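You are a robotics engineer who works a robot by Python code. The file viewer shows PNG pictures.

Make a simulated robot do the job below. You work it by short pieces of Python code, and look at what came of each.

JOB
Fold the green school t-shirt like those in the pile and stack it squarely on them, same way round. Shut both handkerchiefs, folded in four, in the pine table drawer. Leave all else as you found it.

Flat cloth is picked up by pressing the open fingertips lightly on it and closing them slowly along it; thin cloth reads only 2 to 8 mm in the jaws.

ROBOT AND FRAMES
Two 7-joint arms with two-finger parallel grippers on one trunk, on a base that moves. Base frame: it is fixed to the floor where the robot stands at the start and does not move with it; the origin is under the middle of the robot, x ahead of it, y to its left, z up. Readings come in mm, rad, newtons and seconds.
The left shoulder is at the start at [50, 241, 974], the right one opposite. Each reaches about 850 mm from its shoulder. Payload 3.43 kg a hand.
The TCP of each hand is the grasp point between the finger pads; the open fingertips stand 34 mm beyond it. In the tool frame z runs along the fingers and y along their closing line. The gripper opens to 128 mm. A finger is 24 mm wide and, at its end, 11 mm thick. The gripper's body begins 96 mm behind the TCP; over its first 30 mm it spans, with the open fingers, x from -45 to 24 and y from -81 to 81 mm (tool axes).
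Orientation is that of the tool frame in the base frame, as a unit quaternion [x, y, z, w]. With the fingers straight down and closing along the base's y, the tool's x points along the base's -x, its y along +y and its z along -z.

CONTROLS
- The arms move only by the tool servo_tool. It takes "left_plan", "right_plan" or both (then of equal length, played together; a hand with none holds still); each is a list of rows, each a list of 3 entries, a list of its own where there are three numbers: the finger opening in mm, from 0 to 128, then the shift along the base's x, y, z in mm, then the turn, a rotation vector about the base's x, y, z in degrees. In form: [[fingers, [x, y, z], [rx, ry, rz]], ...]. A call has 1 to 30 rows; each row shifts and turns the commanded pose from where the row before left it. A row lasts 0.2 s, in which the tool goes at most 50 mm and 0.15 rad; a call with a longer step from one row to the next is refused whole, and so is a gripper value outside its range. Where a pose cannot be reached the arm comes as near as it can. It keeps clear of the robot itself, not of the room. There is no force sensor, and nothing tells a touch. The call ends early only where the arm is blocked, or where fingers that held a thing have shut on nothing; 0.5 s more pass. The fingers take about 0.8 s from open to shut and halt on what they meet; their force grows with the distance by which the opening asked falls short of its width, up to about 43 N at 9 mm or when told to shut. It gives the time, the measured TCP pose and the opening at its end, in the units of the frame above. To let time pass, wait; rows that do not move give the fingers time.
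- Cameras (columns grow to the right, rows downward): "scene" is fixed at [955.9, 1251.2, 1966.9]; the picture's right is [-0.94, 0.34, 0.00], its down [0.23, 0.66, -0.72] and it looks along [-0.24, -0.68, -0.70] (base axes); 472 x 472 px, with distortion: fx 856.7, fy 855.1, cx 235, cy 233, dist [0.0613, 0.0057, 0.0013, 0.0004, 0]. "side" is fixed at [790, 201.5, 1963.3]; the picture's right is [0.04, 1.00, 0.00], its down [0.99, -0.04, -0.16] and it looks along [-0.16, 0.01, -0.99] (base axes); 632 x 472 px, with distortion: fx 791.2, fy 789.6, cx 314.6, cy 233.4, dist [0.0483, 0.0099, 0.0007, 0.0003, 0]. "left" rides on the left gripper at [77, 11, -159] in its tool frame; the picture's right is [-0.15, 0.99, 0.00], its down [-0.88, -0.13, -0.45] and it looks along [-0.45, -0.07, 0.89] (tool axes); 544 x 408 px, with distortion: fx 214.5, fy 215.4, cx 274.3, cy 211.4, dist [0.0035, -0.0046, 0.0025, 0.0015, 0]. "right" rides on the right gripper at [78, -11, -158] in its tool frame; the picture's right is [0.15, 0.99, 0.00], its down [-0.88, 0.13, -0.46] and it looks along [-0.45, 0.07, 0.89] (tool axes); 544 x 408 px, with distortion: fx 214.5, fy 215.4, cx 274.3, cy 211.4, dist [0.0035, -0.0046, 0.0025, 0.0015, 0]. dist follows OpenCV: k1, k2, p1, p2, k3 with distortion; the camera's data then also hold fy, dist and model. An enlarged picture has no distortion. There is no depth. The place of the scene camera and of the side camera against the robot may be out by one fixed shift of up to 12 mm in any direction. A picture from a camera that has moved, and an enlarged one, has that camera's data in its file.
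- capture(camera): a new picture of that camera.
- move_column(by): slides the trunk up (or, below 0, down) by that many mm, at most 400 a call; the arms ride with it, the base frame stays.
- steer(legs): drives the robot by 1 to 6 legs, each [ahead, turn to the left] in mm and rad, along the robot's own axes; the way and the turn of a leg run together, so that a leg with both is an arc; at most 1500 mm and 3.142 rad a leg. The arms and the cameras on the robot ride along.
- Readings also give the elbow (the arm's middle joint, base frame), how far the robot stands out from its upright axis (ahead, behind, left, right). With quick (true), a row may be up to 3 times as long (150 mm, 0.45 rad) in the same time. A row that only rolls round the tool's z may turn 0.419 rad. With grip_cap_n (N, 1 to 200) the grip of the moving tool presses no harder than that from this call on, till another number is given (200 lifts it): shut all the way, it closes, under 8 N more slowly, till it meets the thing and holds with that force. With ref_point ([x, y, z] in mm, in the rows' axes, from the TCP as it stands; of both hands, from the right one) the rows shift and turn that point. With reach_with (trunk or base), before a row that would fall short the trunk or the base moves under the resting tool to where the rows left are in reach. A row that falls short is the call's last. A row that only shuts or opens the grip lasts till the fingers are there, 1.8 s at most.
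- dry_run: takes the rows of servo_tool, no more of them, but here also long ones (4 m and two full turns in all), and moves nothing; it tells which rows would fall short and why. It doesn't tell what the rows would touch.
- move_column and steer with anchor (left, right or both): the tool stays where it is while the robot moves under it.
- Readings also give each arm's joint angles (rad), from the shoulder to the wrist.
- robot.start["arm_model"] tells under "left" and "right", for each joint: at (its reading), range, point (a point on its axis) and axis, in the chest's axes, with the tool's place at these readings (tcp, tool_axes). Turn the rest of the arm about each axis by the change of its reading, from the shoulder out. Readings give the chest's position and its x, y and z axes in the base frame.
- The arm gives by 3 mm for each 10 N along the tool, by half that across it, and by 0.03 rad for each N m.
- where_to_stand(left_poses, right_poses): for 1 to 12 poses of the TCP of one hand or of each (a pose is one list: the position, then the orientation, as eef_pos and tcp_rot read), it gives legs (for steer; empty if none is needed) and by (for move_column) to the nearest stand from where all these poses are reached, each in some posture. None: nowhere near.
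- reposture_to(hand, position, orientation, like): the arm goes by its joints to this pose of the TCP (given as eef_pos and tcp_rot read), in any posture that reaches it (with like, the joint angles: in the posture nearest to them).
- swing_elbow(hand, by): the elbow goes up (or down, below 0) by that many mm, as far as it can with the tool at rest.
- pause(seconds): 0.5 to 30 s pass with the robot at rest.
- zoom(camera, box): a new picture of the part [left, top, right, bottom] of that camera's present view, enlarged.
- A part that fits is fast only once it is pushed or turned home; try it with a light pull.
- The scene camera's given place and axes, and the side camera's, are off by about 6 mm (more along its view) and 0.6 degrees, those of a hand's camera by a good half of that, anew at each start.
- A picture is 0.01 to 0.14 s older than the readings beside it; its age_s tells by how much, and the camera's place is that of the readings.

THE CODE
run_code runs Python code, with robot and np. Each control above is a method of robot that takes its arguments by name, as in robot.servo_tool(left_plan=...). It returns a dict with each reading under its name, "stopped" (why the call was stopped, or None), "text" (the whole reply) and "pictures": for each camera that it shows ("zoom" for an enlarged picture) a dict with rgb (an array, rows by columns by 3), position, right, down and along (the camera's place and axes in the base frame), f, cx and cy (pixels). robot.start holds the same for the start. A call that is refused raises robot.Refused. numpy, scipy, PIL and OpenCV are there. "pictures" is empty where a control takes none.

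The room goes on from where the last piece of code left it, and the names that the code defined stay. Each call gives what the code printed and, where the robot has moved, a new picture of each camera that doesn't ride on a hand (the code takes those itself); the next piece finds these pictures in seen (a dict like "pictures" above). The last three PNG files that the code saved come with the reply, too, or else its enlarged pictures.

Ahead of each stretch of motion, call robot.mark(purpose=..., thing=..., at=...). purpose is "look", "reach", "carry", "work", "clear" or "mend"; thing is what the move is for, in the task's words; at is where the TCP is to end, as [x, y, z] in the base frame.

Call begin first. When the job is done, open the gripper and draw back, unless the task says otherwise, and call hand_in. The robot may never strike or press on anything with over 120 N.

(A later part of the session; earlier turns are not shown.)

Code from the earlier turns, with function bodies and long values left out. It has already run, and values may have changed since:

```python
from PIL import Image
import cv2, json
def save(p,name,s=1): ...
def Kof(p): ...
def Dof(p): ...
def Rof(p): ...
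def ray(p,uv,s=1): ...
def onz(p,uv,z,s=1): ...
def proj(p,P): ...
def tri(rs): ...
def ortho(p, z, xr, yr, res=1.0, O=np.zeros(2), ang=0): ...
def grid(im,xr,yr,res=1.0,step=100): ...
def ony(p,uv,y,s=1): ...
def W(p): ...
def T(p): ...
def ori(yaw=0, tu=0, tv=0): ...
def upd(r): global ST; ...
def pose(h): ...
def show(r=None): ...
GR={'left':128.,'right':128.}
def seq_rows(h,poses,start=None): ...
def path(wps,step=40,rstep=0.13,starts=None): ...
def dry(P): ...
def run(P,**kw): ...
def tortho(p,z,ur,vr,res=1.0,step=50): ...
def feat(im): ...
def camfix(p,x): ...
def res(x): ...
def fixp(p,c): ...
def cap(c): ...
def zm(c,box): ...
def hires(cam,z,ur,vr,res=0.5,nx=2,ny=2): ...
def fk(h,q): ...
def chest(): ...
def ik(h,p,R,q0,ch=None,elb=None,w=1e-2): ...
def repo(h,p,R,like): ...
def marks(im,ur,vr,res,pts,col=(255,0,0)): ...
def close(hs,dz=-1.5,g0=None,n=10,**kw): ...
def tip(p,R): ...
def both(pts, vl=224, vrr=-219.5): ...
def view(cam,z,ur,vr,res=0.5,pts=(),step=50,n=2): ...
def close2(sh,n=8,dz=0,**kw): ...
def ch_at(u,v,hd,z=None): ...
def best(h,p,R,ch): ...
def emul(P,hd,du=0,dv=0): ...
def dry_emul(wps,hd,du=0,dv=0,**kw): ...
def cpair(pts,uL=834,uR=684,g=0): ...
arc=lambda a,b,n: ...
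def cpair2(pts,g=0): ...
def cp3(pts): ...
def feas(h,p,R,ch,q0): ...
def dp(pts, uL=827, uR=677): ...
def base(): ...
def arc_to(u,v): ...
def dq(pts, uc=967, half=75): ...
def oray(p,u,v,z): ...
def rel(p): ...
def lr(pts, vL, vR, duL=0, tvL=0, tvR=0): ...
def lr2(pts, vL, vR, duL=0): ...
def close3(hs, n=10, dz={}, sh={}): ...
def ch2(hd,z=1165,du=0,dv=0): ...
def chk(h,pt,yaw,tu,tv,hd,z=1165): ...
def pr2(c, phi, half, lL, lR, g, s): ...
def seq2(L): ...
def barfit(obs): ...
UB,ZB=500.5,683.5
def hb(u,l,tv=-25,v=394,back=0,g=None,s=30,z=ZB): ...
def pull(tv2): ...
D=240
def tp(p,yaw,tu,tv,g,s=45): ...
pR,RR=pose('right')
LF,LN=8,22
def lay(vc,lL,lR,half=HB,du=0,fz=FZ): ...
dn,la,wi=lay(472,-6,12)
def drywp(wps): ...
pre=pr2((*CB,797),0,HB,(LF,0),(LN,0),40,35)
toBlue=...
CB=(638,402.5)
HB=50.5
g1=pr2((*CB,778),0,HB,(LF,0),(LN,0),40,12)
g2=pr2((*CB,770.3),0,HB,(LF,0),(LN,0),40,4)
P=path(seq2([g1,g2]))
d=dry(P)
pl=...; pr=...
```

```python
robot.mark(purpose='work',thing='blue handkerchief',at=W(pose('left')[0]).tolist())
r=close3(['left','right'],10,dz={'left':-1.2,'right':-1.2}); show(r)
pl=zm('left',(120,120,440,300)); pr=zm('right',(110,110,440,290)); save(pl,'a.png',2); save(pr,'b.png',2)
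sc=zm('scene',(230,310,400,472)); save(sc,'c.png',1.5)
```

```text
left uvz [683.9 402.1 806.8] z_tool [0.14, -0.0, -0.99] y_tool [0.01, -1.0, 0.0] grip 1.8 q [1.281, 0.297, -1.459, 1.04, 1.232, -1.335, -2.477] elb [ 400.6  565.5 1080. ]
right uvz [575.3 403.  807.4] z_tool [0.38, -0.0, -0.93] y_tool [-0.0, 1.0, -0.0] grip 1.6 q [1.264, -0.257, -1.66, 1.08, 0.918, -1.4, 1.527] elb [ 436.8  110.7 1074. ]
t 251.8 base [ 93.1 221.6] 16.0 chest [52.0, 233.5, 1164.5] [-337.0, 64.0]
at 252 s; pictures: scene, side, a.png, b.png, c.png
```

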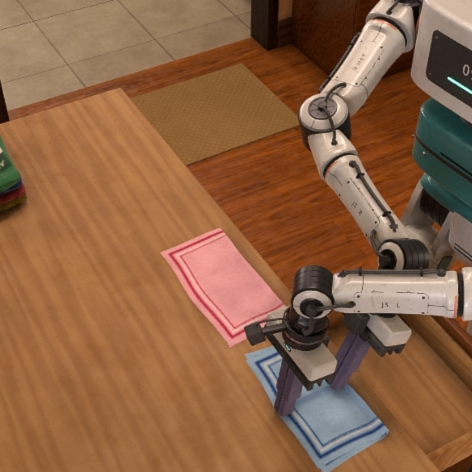

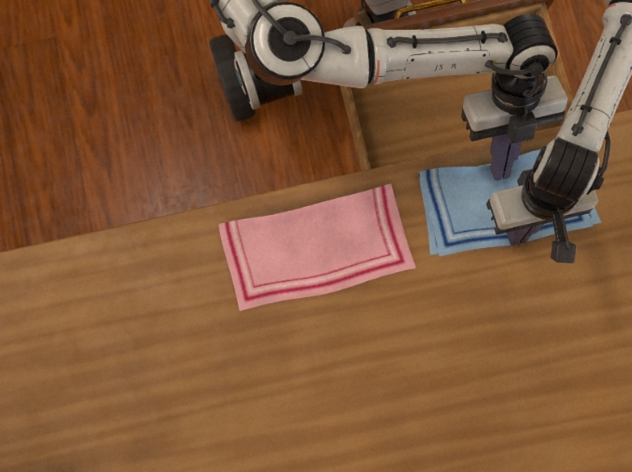

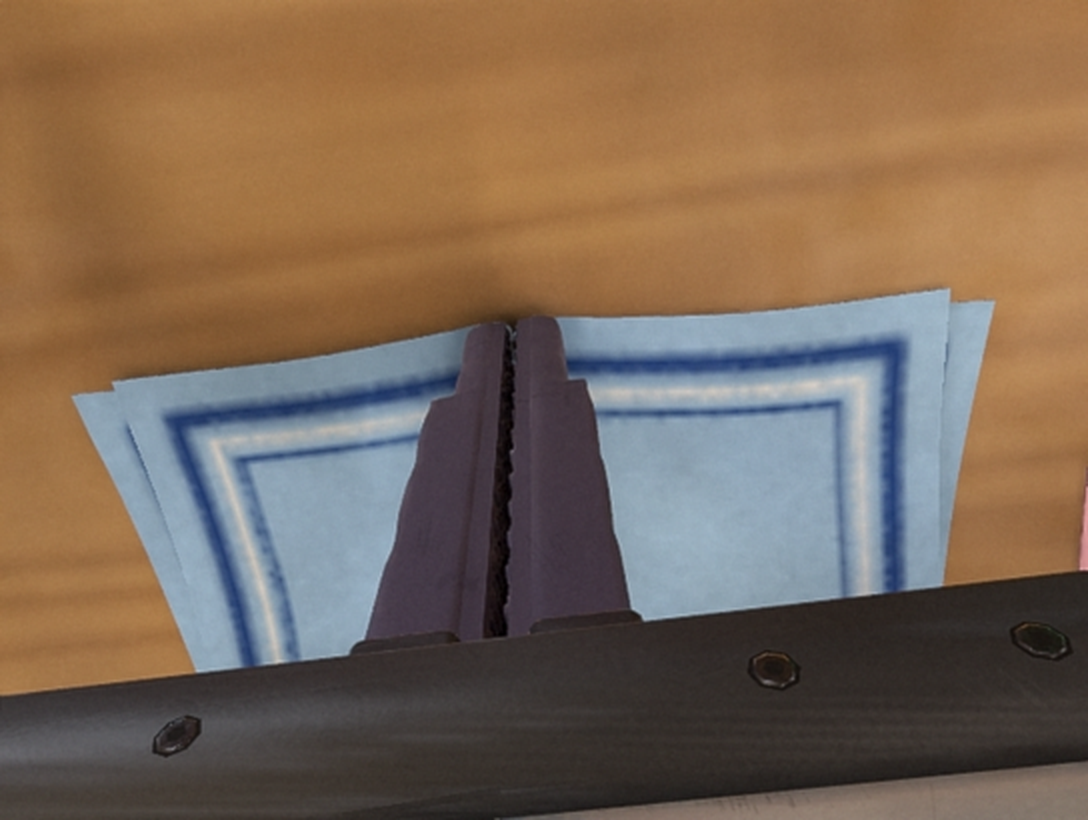

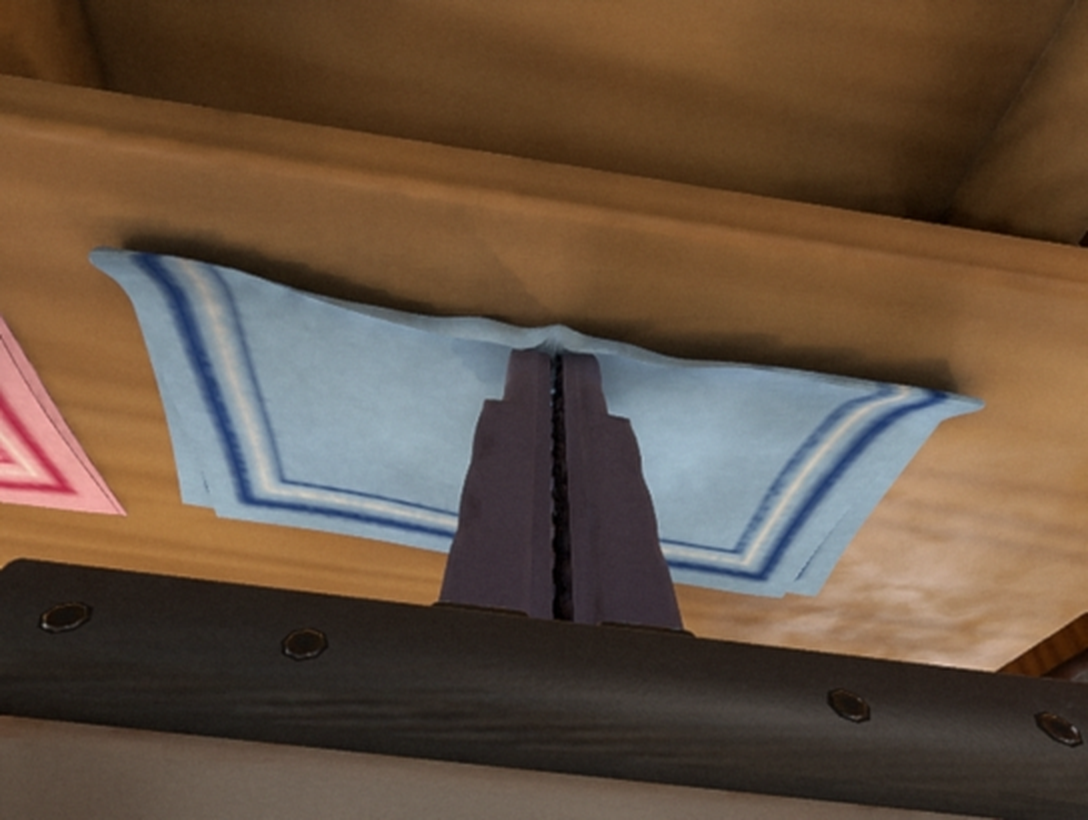

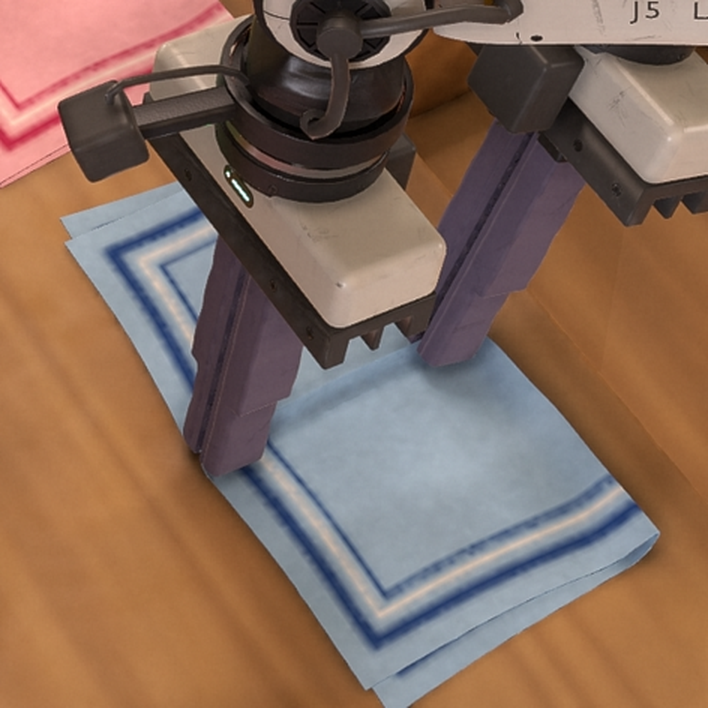

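```python
robot.mark(purpose='carry',thing='blue handkerchief',at=W(la[-1]['left'][0]).tolist())
r=run(path(seq2([pr2((*CB,797),0,HB,(LF,0),(LN,0),0,10)]))); show(r)
pl=zm('left',(170,140,390,270)); pr=zm('right',(160,120,400,280)); save(pl,'a.png',2); save(pr,'b.png',2)
sc=zm('scene',(230,320,390,472)); save(sc,'c.png',1.8)
```

```text
left uvz [683.3 402.6 829.5] z_tool [0.13, 0.0, -0.99] y_tool [0.0, -1.0, -0.0] grip 1.8 q [1.314, 0.305, -1.445, 1.065, 1.25, -1.389, -2.477] elb [ 403.1  568.1 1091. ]
right uvz [574.3 401.8 829.8] z_tool [0.37, 0.0, -0.93] y_tool [-0.0, 1.0, 0.0] grip 1.6 q [1.309, -0.237, -1.639, 1.133, 0.956, -1.433, 1.536] elb [ 443.   105.5 1087. ]
t 252.9 base [ 93.1 221.6] 16.0 chest [52.7, 233.9, 1165.3] [-337.0, 64.0]
at 253 s; pictures: scene, side, a.png, b.png, c.png
```

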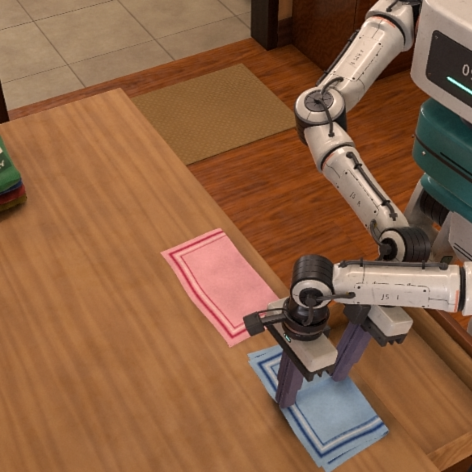

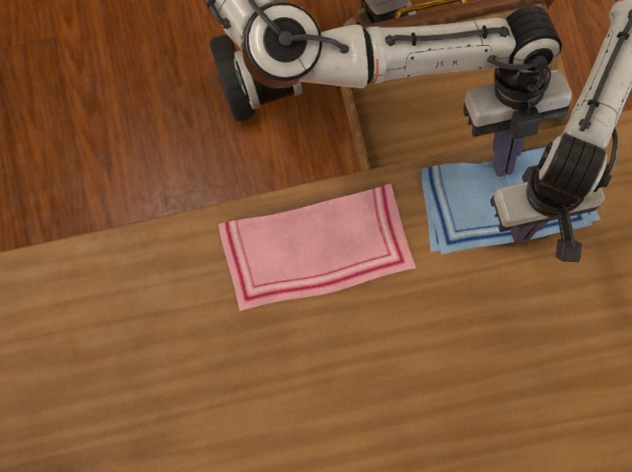

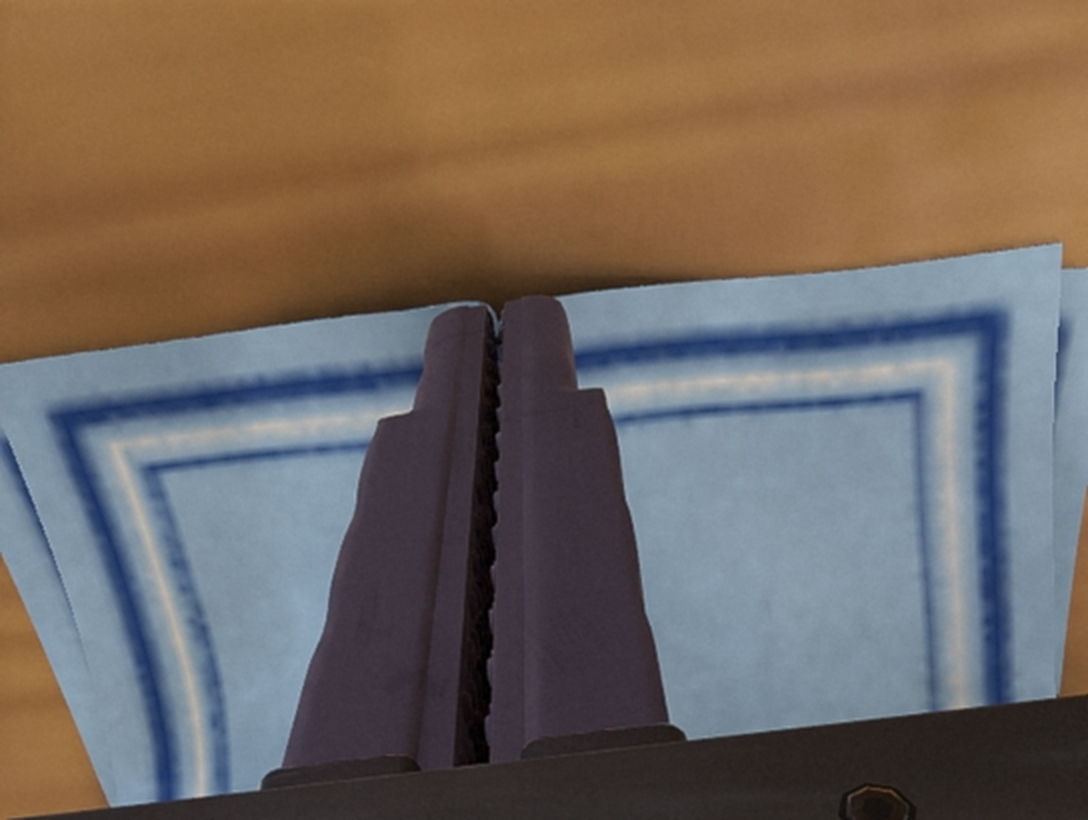

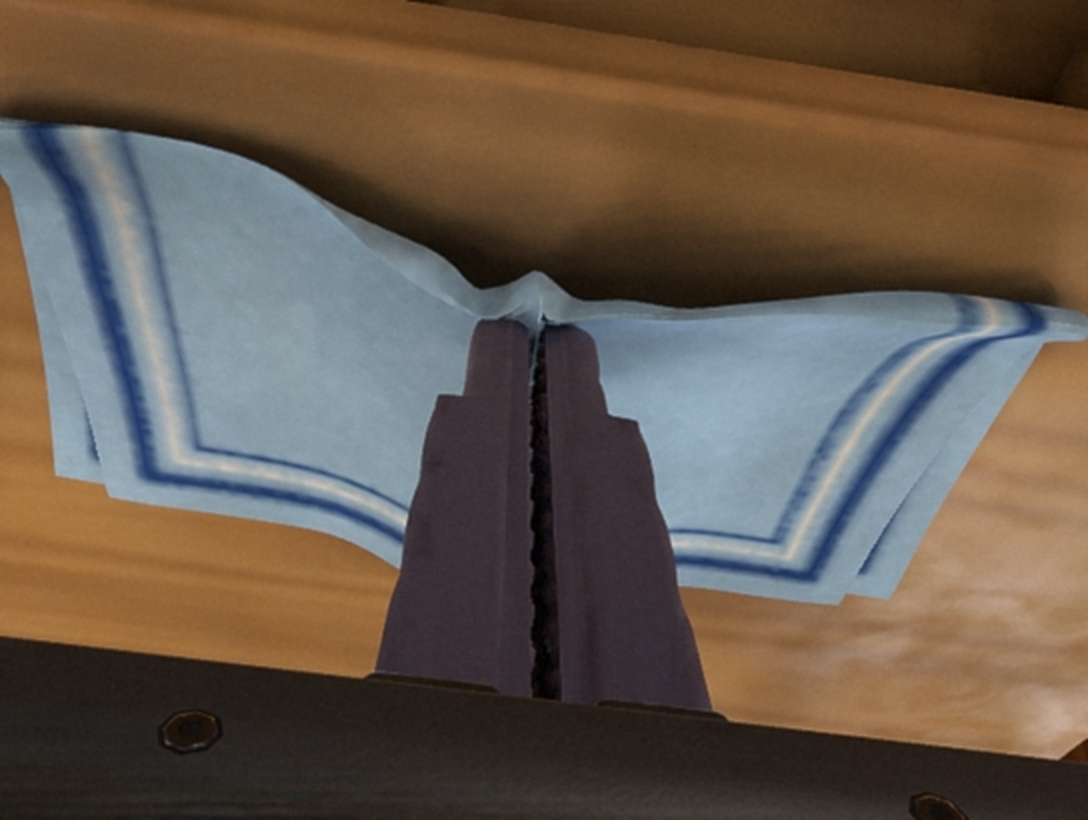

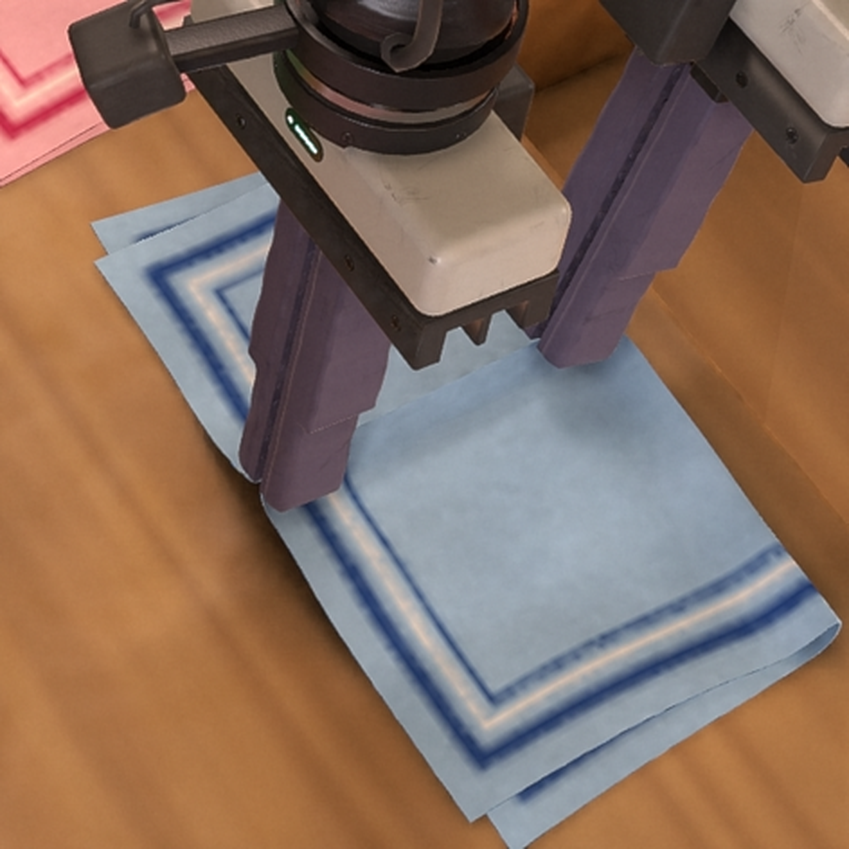

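```python
p2=zm('left',(120,120,440,300)); save(p2,'a.png',2)
p1=dict(p2); p1['position']=np.array(p2['position'])+W(np.array([683.9,402.1,806.8])-pose('left')[0])
for nm,px in (('up L',(113,381)),('up R',(950,289)),('low L',(72,395)),('low R',(995,301))): print('closed',nm,T(onz(p1,px,774,2)).round(1))
sc=zm('scene',(258,378,318,438)); 
g=(255*(sc['rgb']/255.)**0.55).astype(np.uint8); Image.fromarray(g).resize((944,944),Image.LANCZOS).save('b.png')
p3=zm('left',(235,160,310,215)); g=(255*(p3['rgb']/255.)**0.55).astype(np.uint8); Image.fromarray(g).resize((1088,816),Image.LANCZOS).save('c.png')
```

```text
closed up L [699.7 522.5 774. ]
closed up R [691.3 287.6 774. ]
closed low L [697.4 535.8 774. ]
closed low R [686.2 275.6 774. ]
at 253 s; pictures: a.png, b.png, c.png
```

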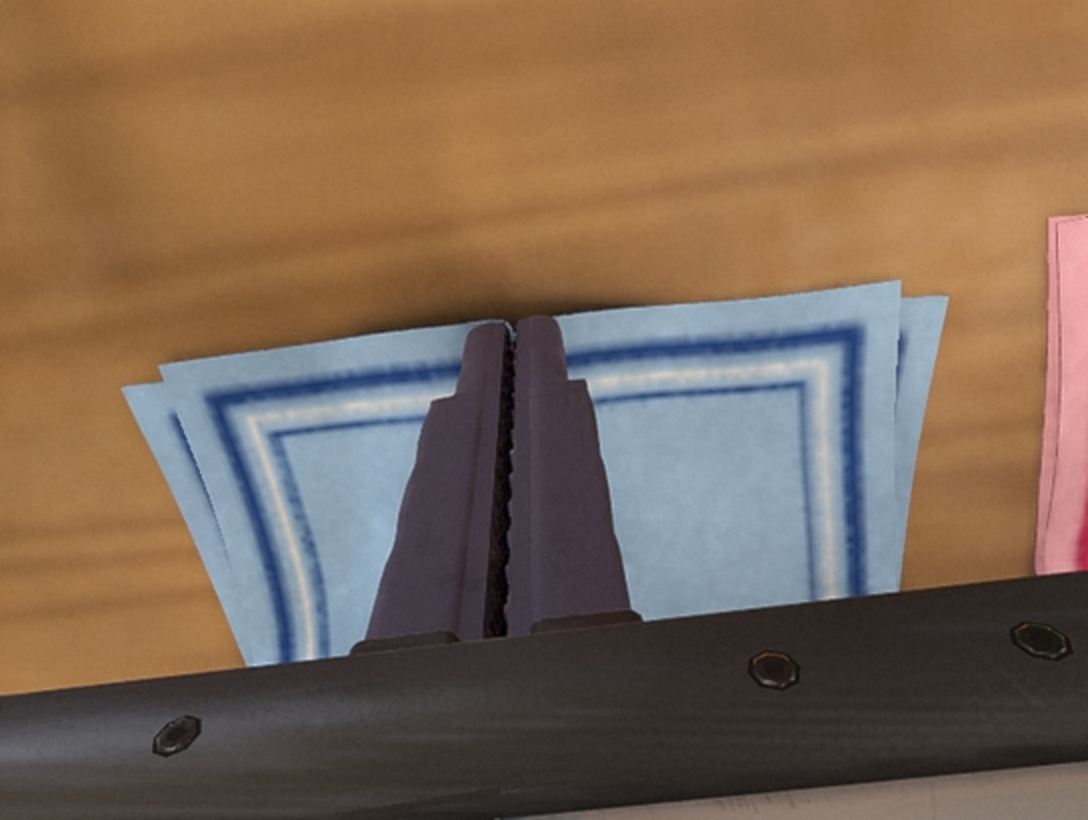

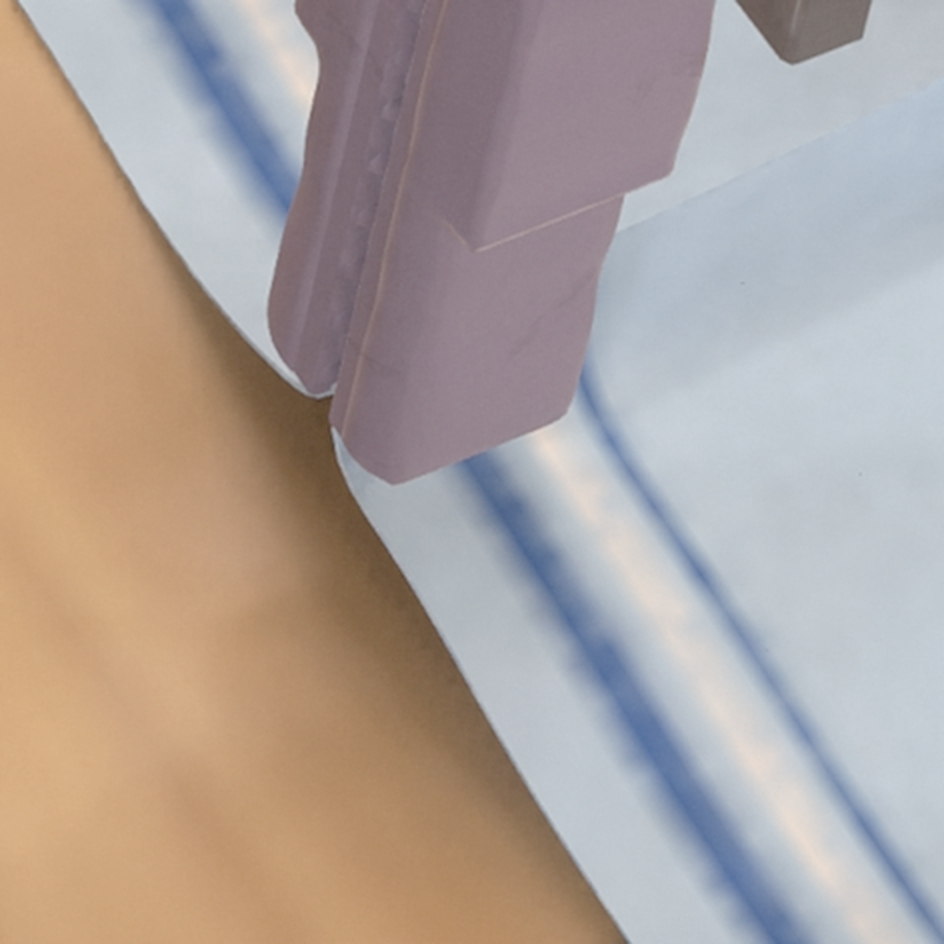

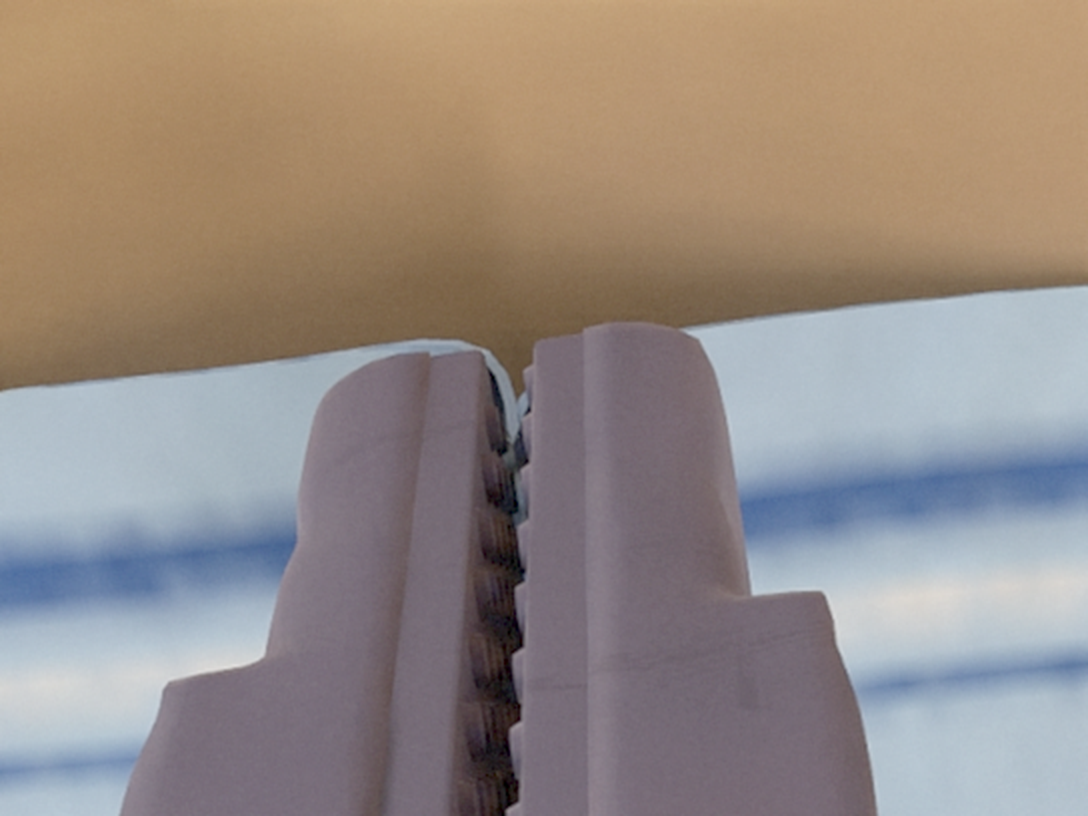

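```python
for nm,px in (('up L',(159,364)),('up R',(901,279)),('low L',(121,387)),('low R',(948,296))): print('lifted',nm,T(onz(p2,px,774,2)).round(1))
for px in ((322,400),(330,425)):
    print(T(onz(sc,px,774,2)).round(1))
print(T(onz(p3,(517,395),774,2)).round(1))
```

```text
lifted up L [697.7 521.4 774. ]
lifted up R [690.3 290.7 774. ]
lifted low L [692.2 536.  774. ]
lifted low R [683.1 276.8 774. ]
[687.2 383.6 774. ]
[688.1 386.7 774. ]
[691.4 408.  774. ]
at 253 s; pictures: none, as the robot has not moved
```

```python
r=run(path(seq2([pr2((*CB,838),0,HB,(LF,0),(LN,0),0,14)]))); show(r)
pl=zm('left',(170,140,390,290)); pr=zm('right',(160,110,400,290)); save(pl,'a.png',2); save(pr,'b.png',2)
sc=zm('scene',(230,320,390,472)); save(sc,'c.png',1.8)
```

```text
left uvz [683.5 403.  872.9] z_tool [0.14, -0.0, -0.99] y_tool [-0.0, -1.0, 0.0] grip 1.8 q [1.372, 0.33, -1.408, 1.122, 1.274, -1.464, -2.461] elb [ 404.5  576.  1109. ]
right uvz [574.8 403.3 872.8] z_tool [0.37, 0.0, -0.93] y_tool [-0.0, 1.0, -0.0] grip 1.6 q [1.372, -0.232, -1.573, 1.173, 0.993, -1.513, 1.522] elb [ 447.9  104.6 1106. ]
t 254.3 base [ 93.1 221.6] 16.0 chest [52.8, 234.0, 1165.3] [-337.0, 64.0]
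at 255 s; pictures: scene, side, a.png, b.png, c.png
```

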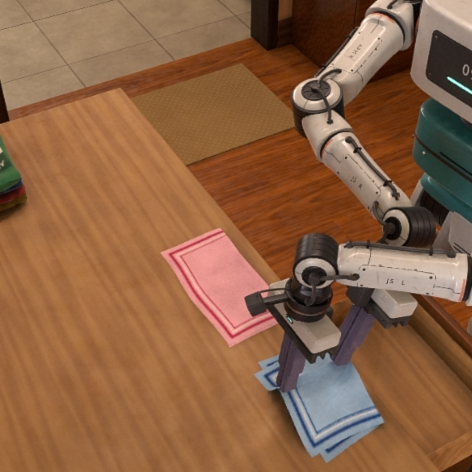

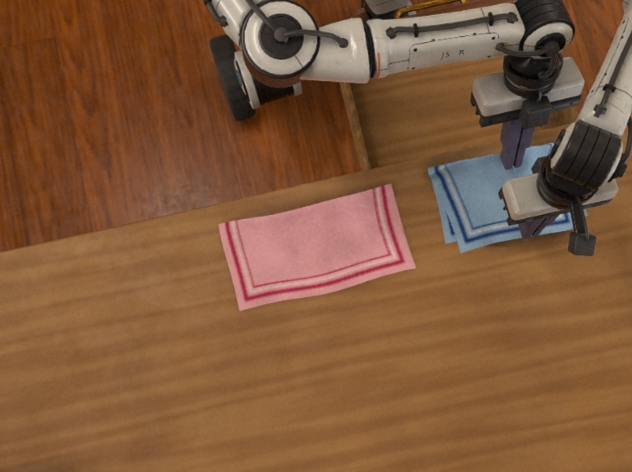

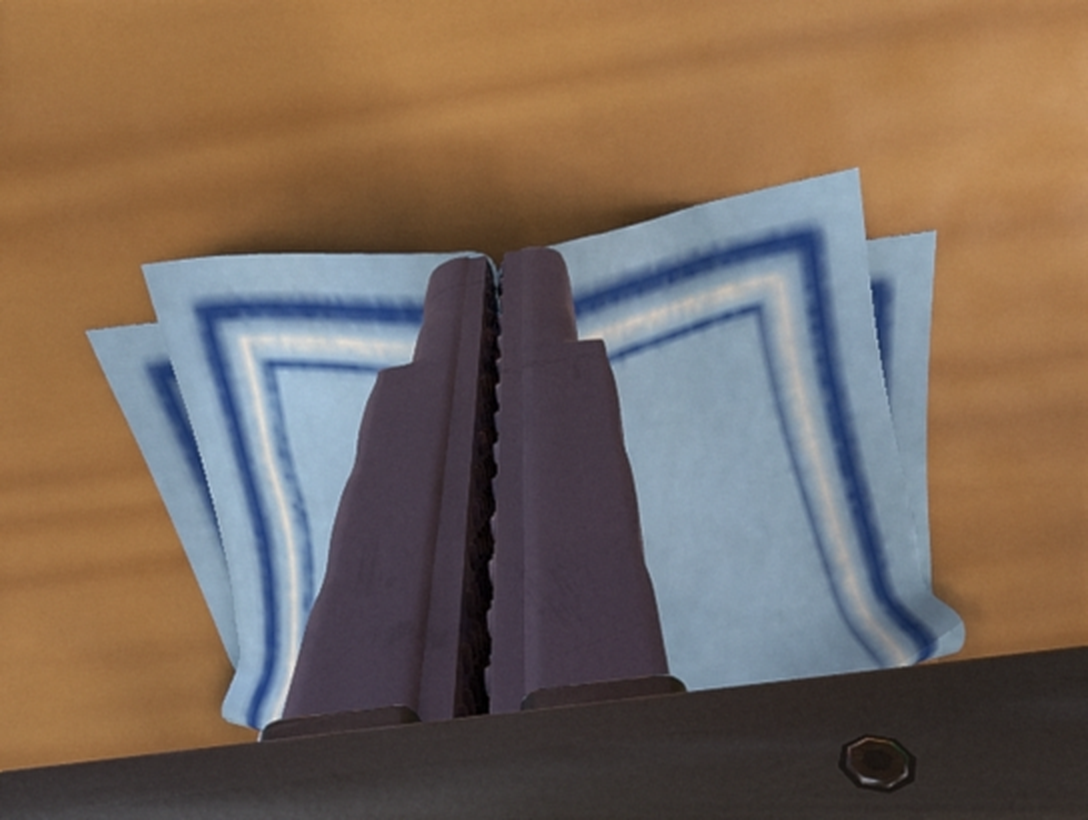

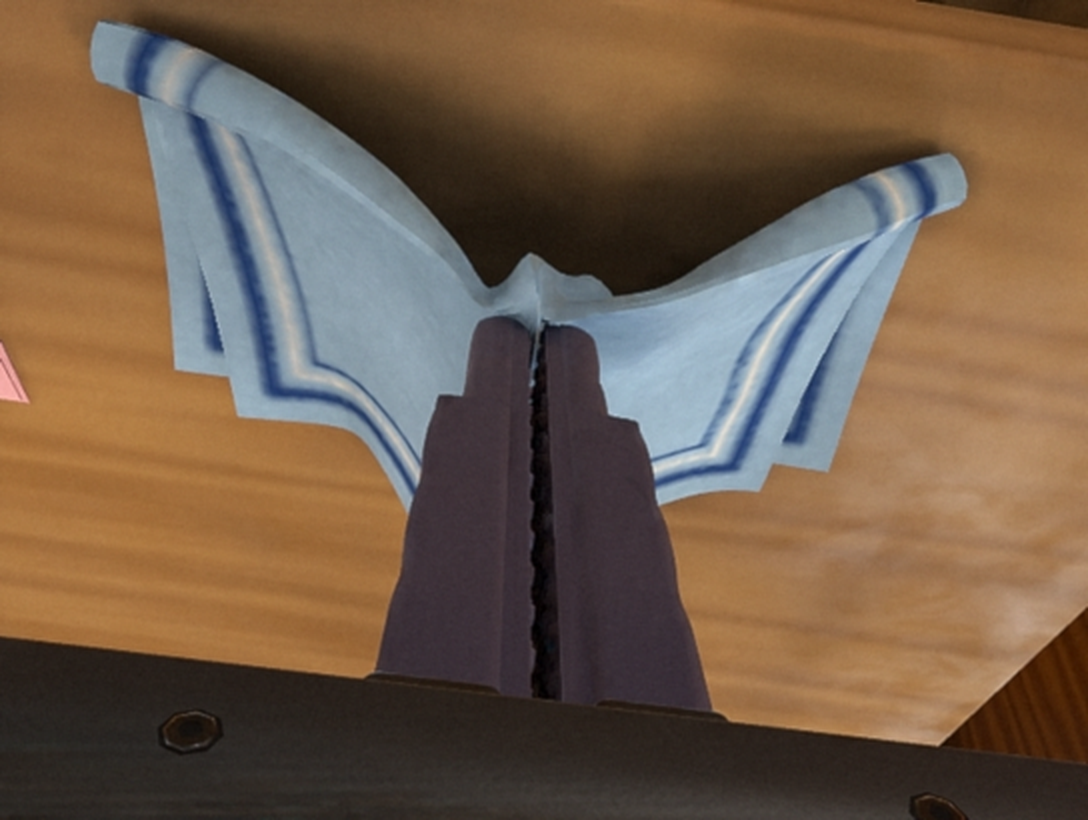

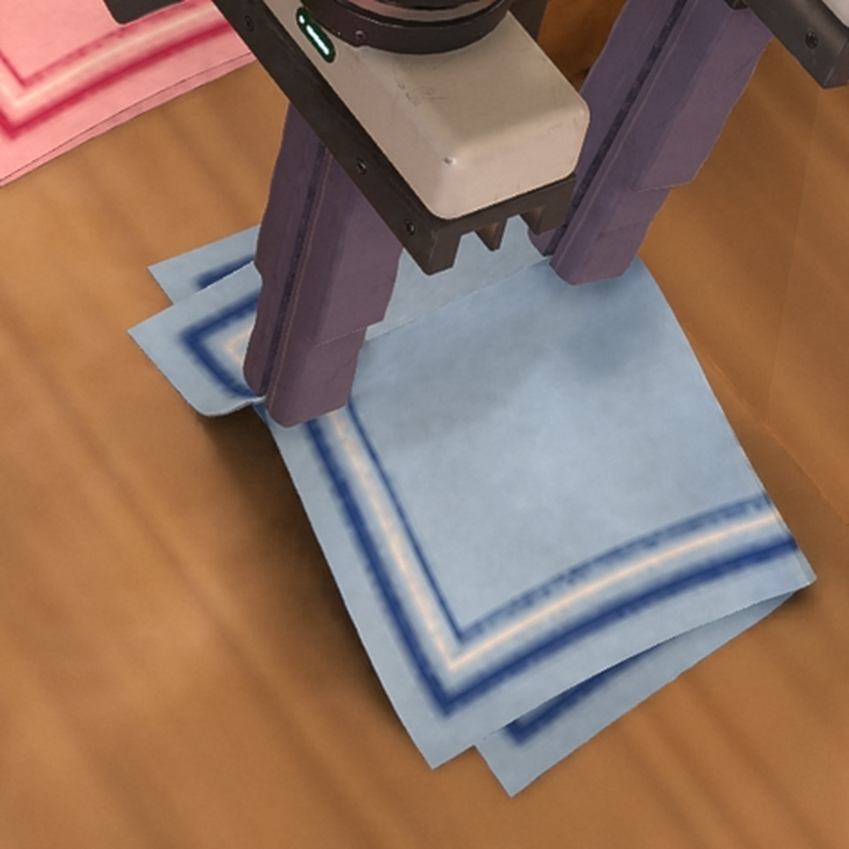

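```python
for nm,px in (('up L',(142,265)),('up R',(858,168)),('low L',(85,331)),('low R',(936,231)),('spine L',(225,712)),('spine R',(963,630))): print(nm,T(onz(pl,px,774,2)).round(1))
def gam(p,name,size,g=0.6): Image.fromarray((255*(p['rgb']/255.)**g).astype(np.uint8)).resize(size,Image.LANCZOS).save(name)
s2=zm('scene',(255,372,300,417)); gam(s2,'a.png',(944,944))
p3=zm('left',(235,160,310,215)); gam(p3,'b.png',(1088,816))
p4=zm('right',(240,140,320,200)); gam(p4,'c.png',(1088,816))
```

```text
up L [697.4 500.8 774. ]
up R [694.8 319.5 774. ]
low L [682.6 520.2 774. ]
low R [676.4 301.  774. ]
spine L [563.1 511.9 774. ]
spine R [560.4 296.3 774. ]
at 255 s; pictures: a.png, b.png, c.png
```

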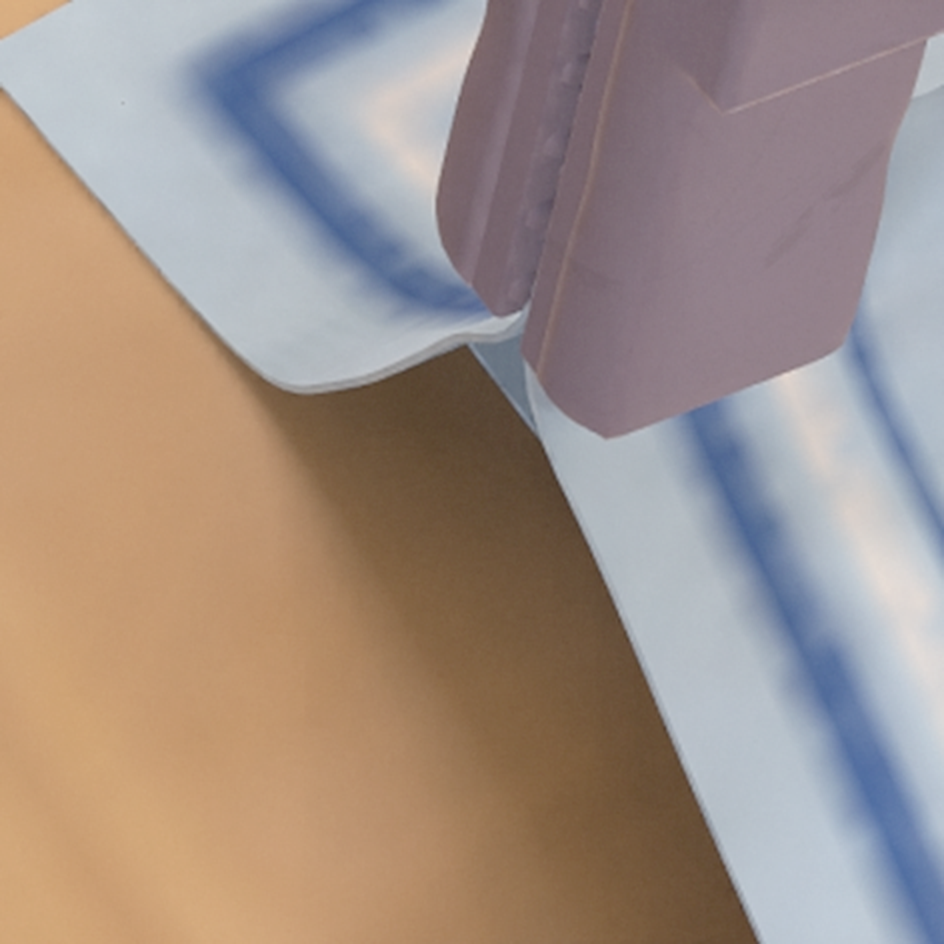

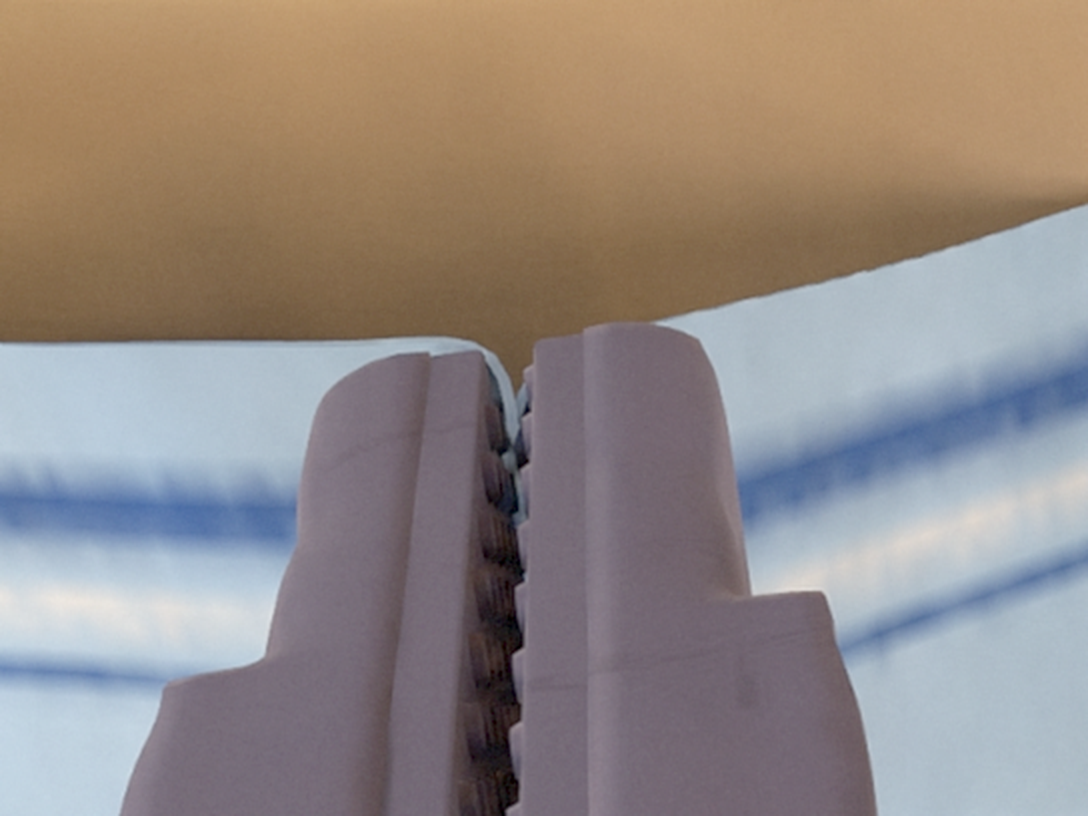

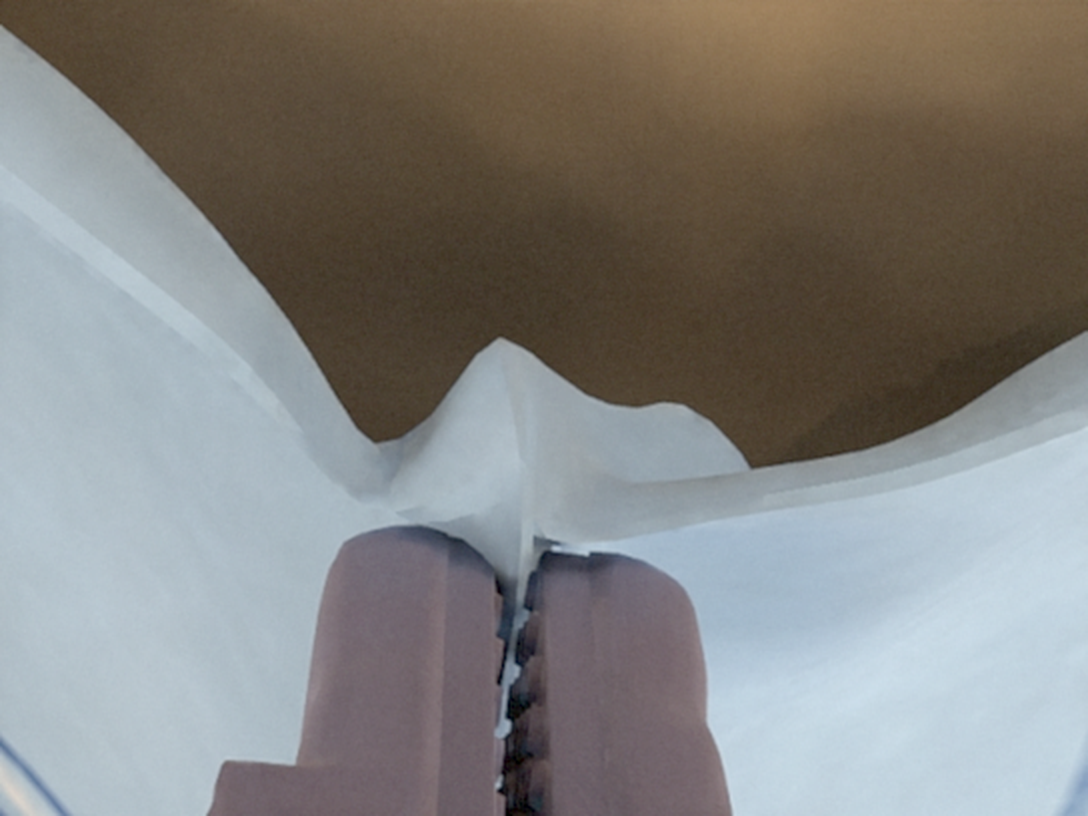

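```python
for du,dv,ln in ((-34,0,22),(-34,0,28),(-34,-6,22),(-28,0,22)):
    L=[pr2((CB[0]+du*0.6,CB[1]+dv*0.6,810),0,HB,(LF,0),(ln,0),0,10),pr2((CB[0]+du,CB[1]+dv,782),0,HB,(LF,0),(ln,0),0,10)]
    print(du,dv,ln,end=' '); dry(path(seq2(L)))
for u,tu in ((672,0),(672,-5),(680,-5),(690,-5)):
    print(u,tu,end=' '); dry(path({'left':[tp((u,402,800),-180,tu,0,40),tp((u,402,771),-180,tu,0,40)]}))
```

```text
-34 0 22 8 rows: every row is in reach
-34 0 28 8 rows: every row is in reach
-34 -6 22 8 rows: every row is in reach
-28 0 22 8 rows: every row is in reach
672 0 3 rows: every row is in reach
672 -5 3 rows: every row is in reach
680 -5 3 rows: left hand would fall short: row 3 (row 3: the arm would meet the other arm; short by 10.0 mm and 0.0 rad; the last pose is in reach with the trunk moved by -50.0 mm; with reach_with the robot looks for a place from which the rows are in reach)
690 -5 3 rows: left hand would fall short: row 2, 3 (row 2: the arm would meet the other arm; short by 4.0 mm and 0.017 rad; the last pose is in reach with the trunk moved by -50.0 mm; with reach_with the robot looks for a place from which the rows are in reach)
at 255 s; pictures: scene, side
```

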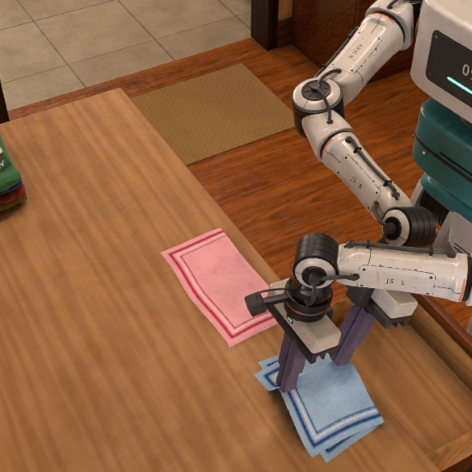

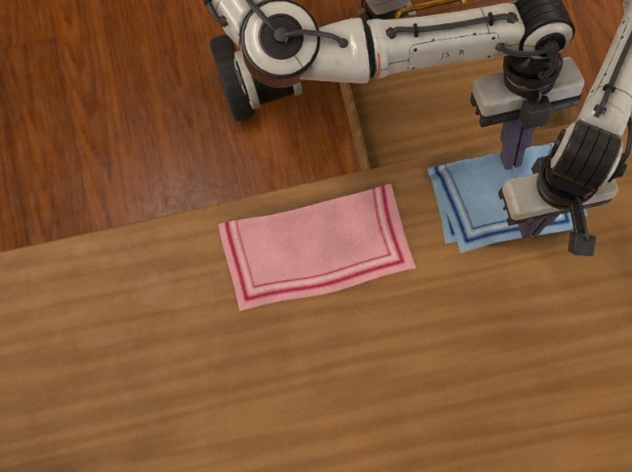

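```python
L=[pr2((CB[0]+du,CB[1],z),0,HB,(LF,0),(LN,0),0,s) for du,z,s in ((-7,812,12),(-20,793,10),(-34,783,6))]
robot.mark(purpose='mend',thing='blue handkerchief',at=W(L[-1]['left'][0]).tolist())
r=run(path(seq2(L))); show(r)
pl=zm('left',(130,110,430,300)); pr=zm('right',(130,110,430,290)); save(pl,'a.png',2); save(pr,'b.png',2)
sc=zm('scene',(245,320,405,472)); save(sc,'c.png',1.8)
```

```text
left uvz [649.5 402.7 818.2] z_tool [0.14, -0.0, -0.99] y_tool [-0.0, -1.0, 0.0] grip 1.8 q [1.281, 0.405, -1.466, 1.278, 1.222, -1.384, -2.36] elb [ 389.   597.1 1083. ]
right uvz [540.9 402.7 818.4] z_tool [0.37, -0.0, -0.93] y_tool [0.0, 1.0, 0.0] grip 1.6 q [1.281, -0.236, -1.669, 1.232, 0.927, -1.471, 1.642] elb [ 440.9  104.9 1078. ]
t 256.7 base [ 93.1 221.6] 16.0 chest [52.7, 233.9, 1164.6] [-337.0, 64.0]
at 257 s; pictures: scene, side, a.png, b.png, c.png
```

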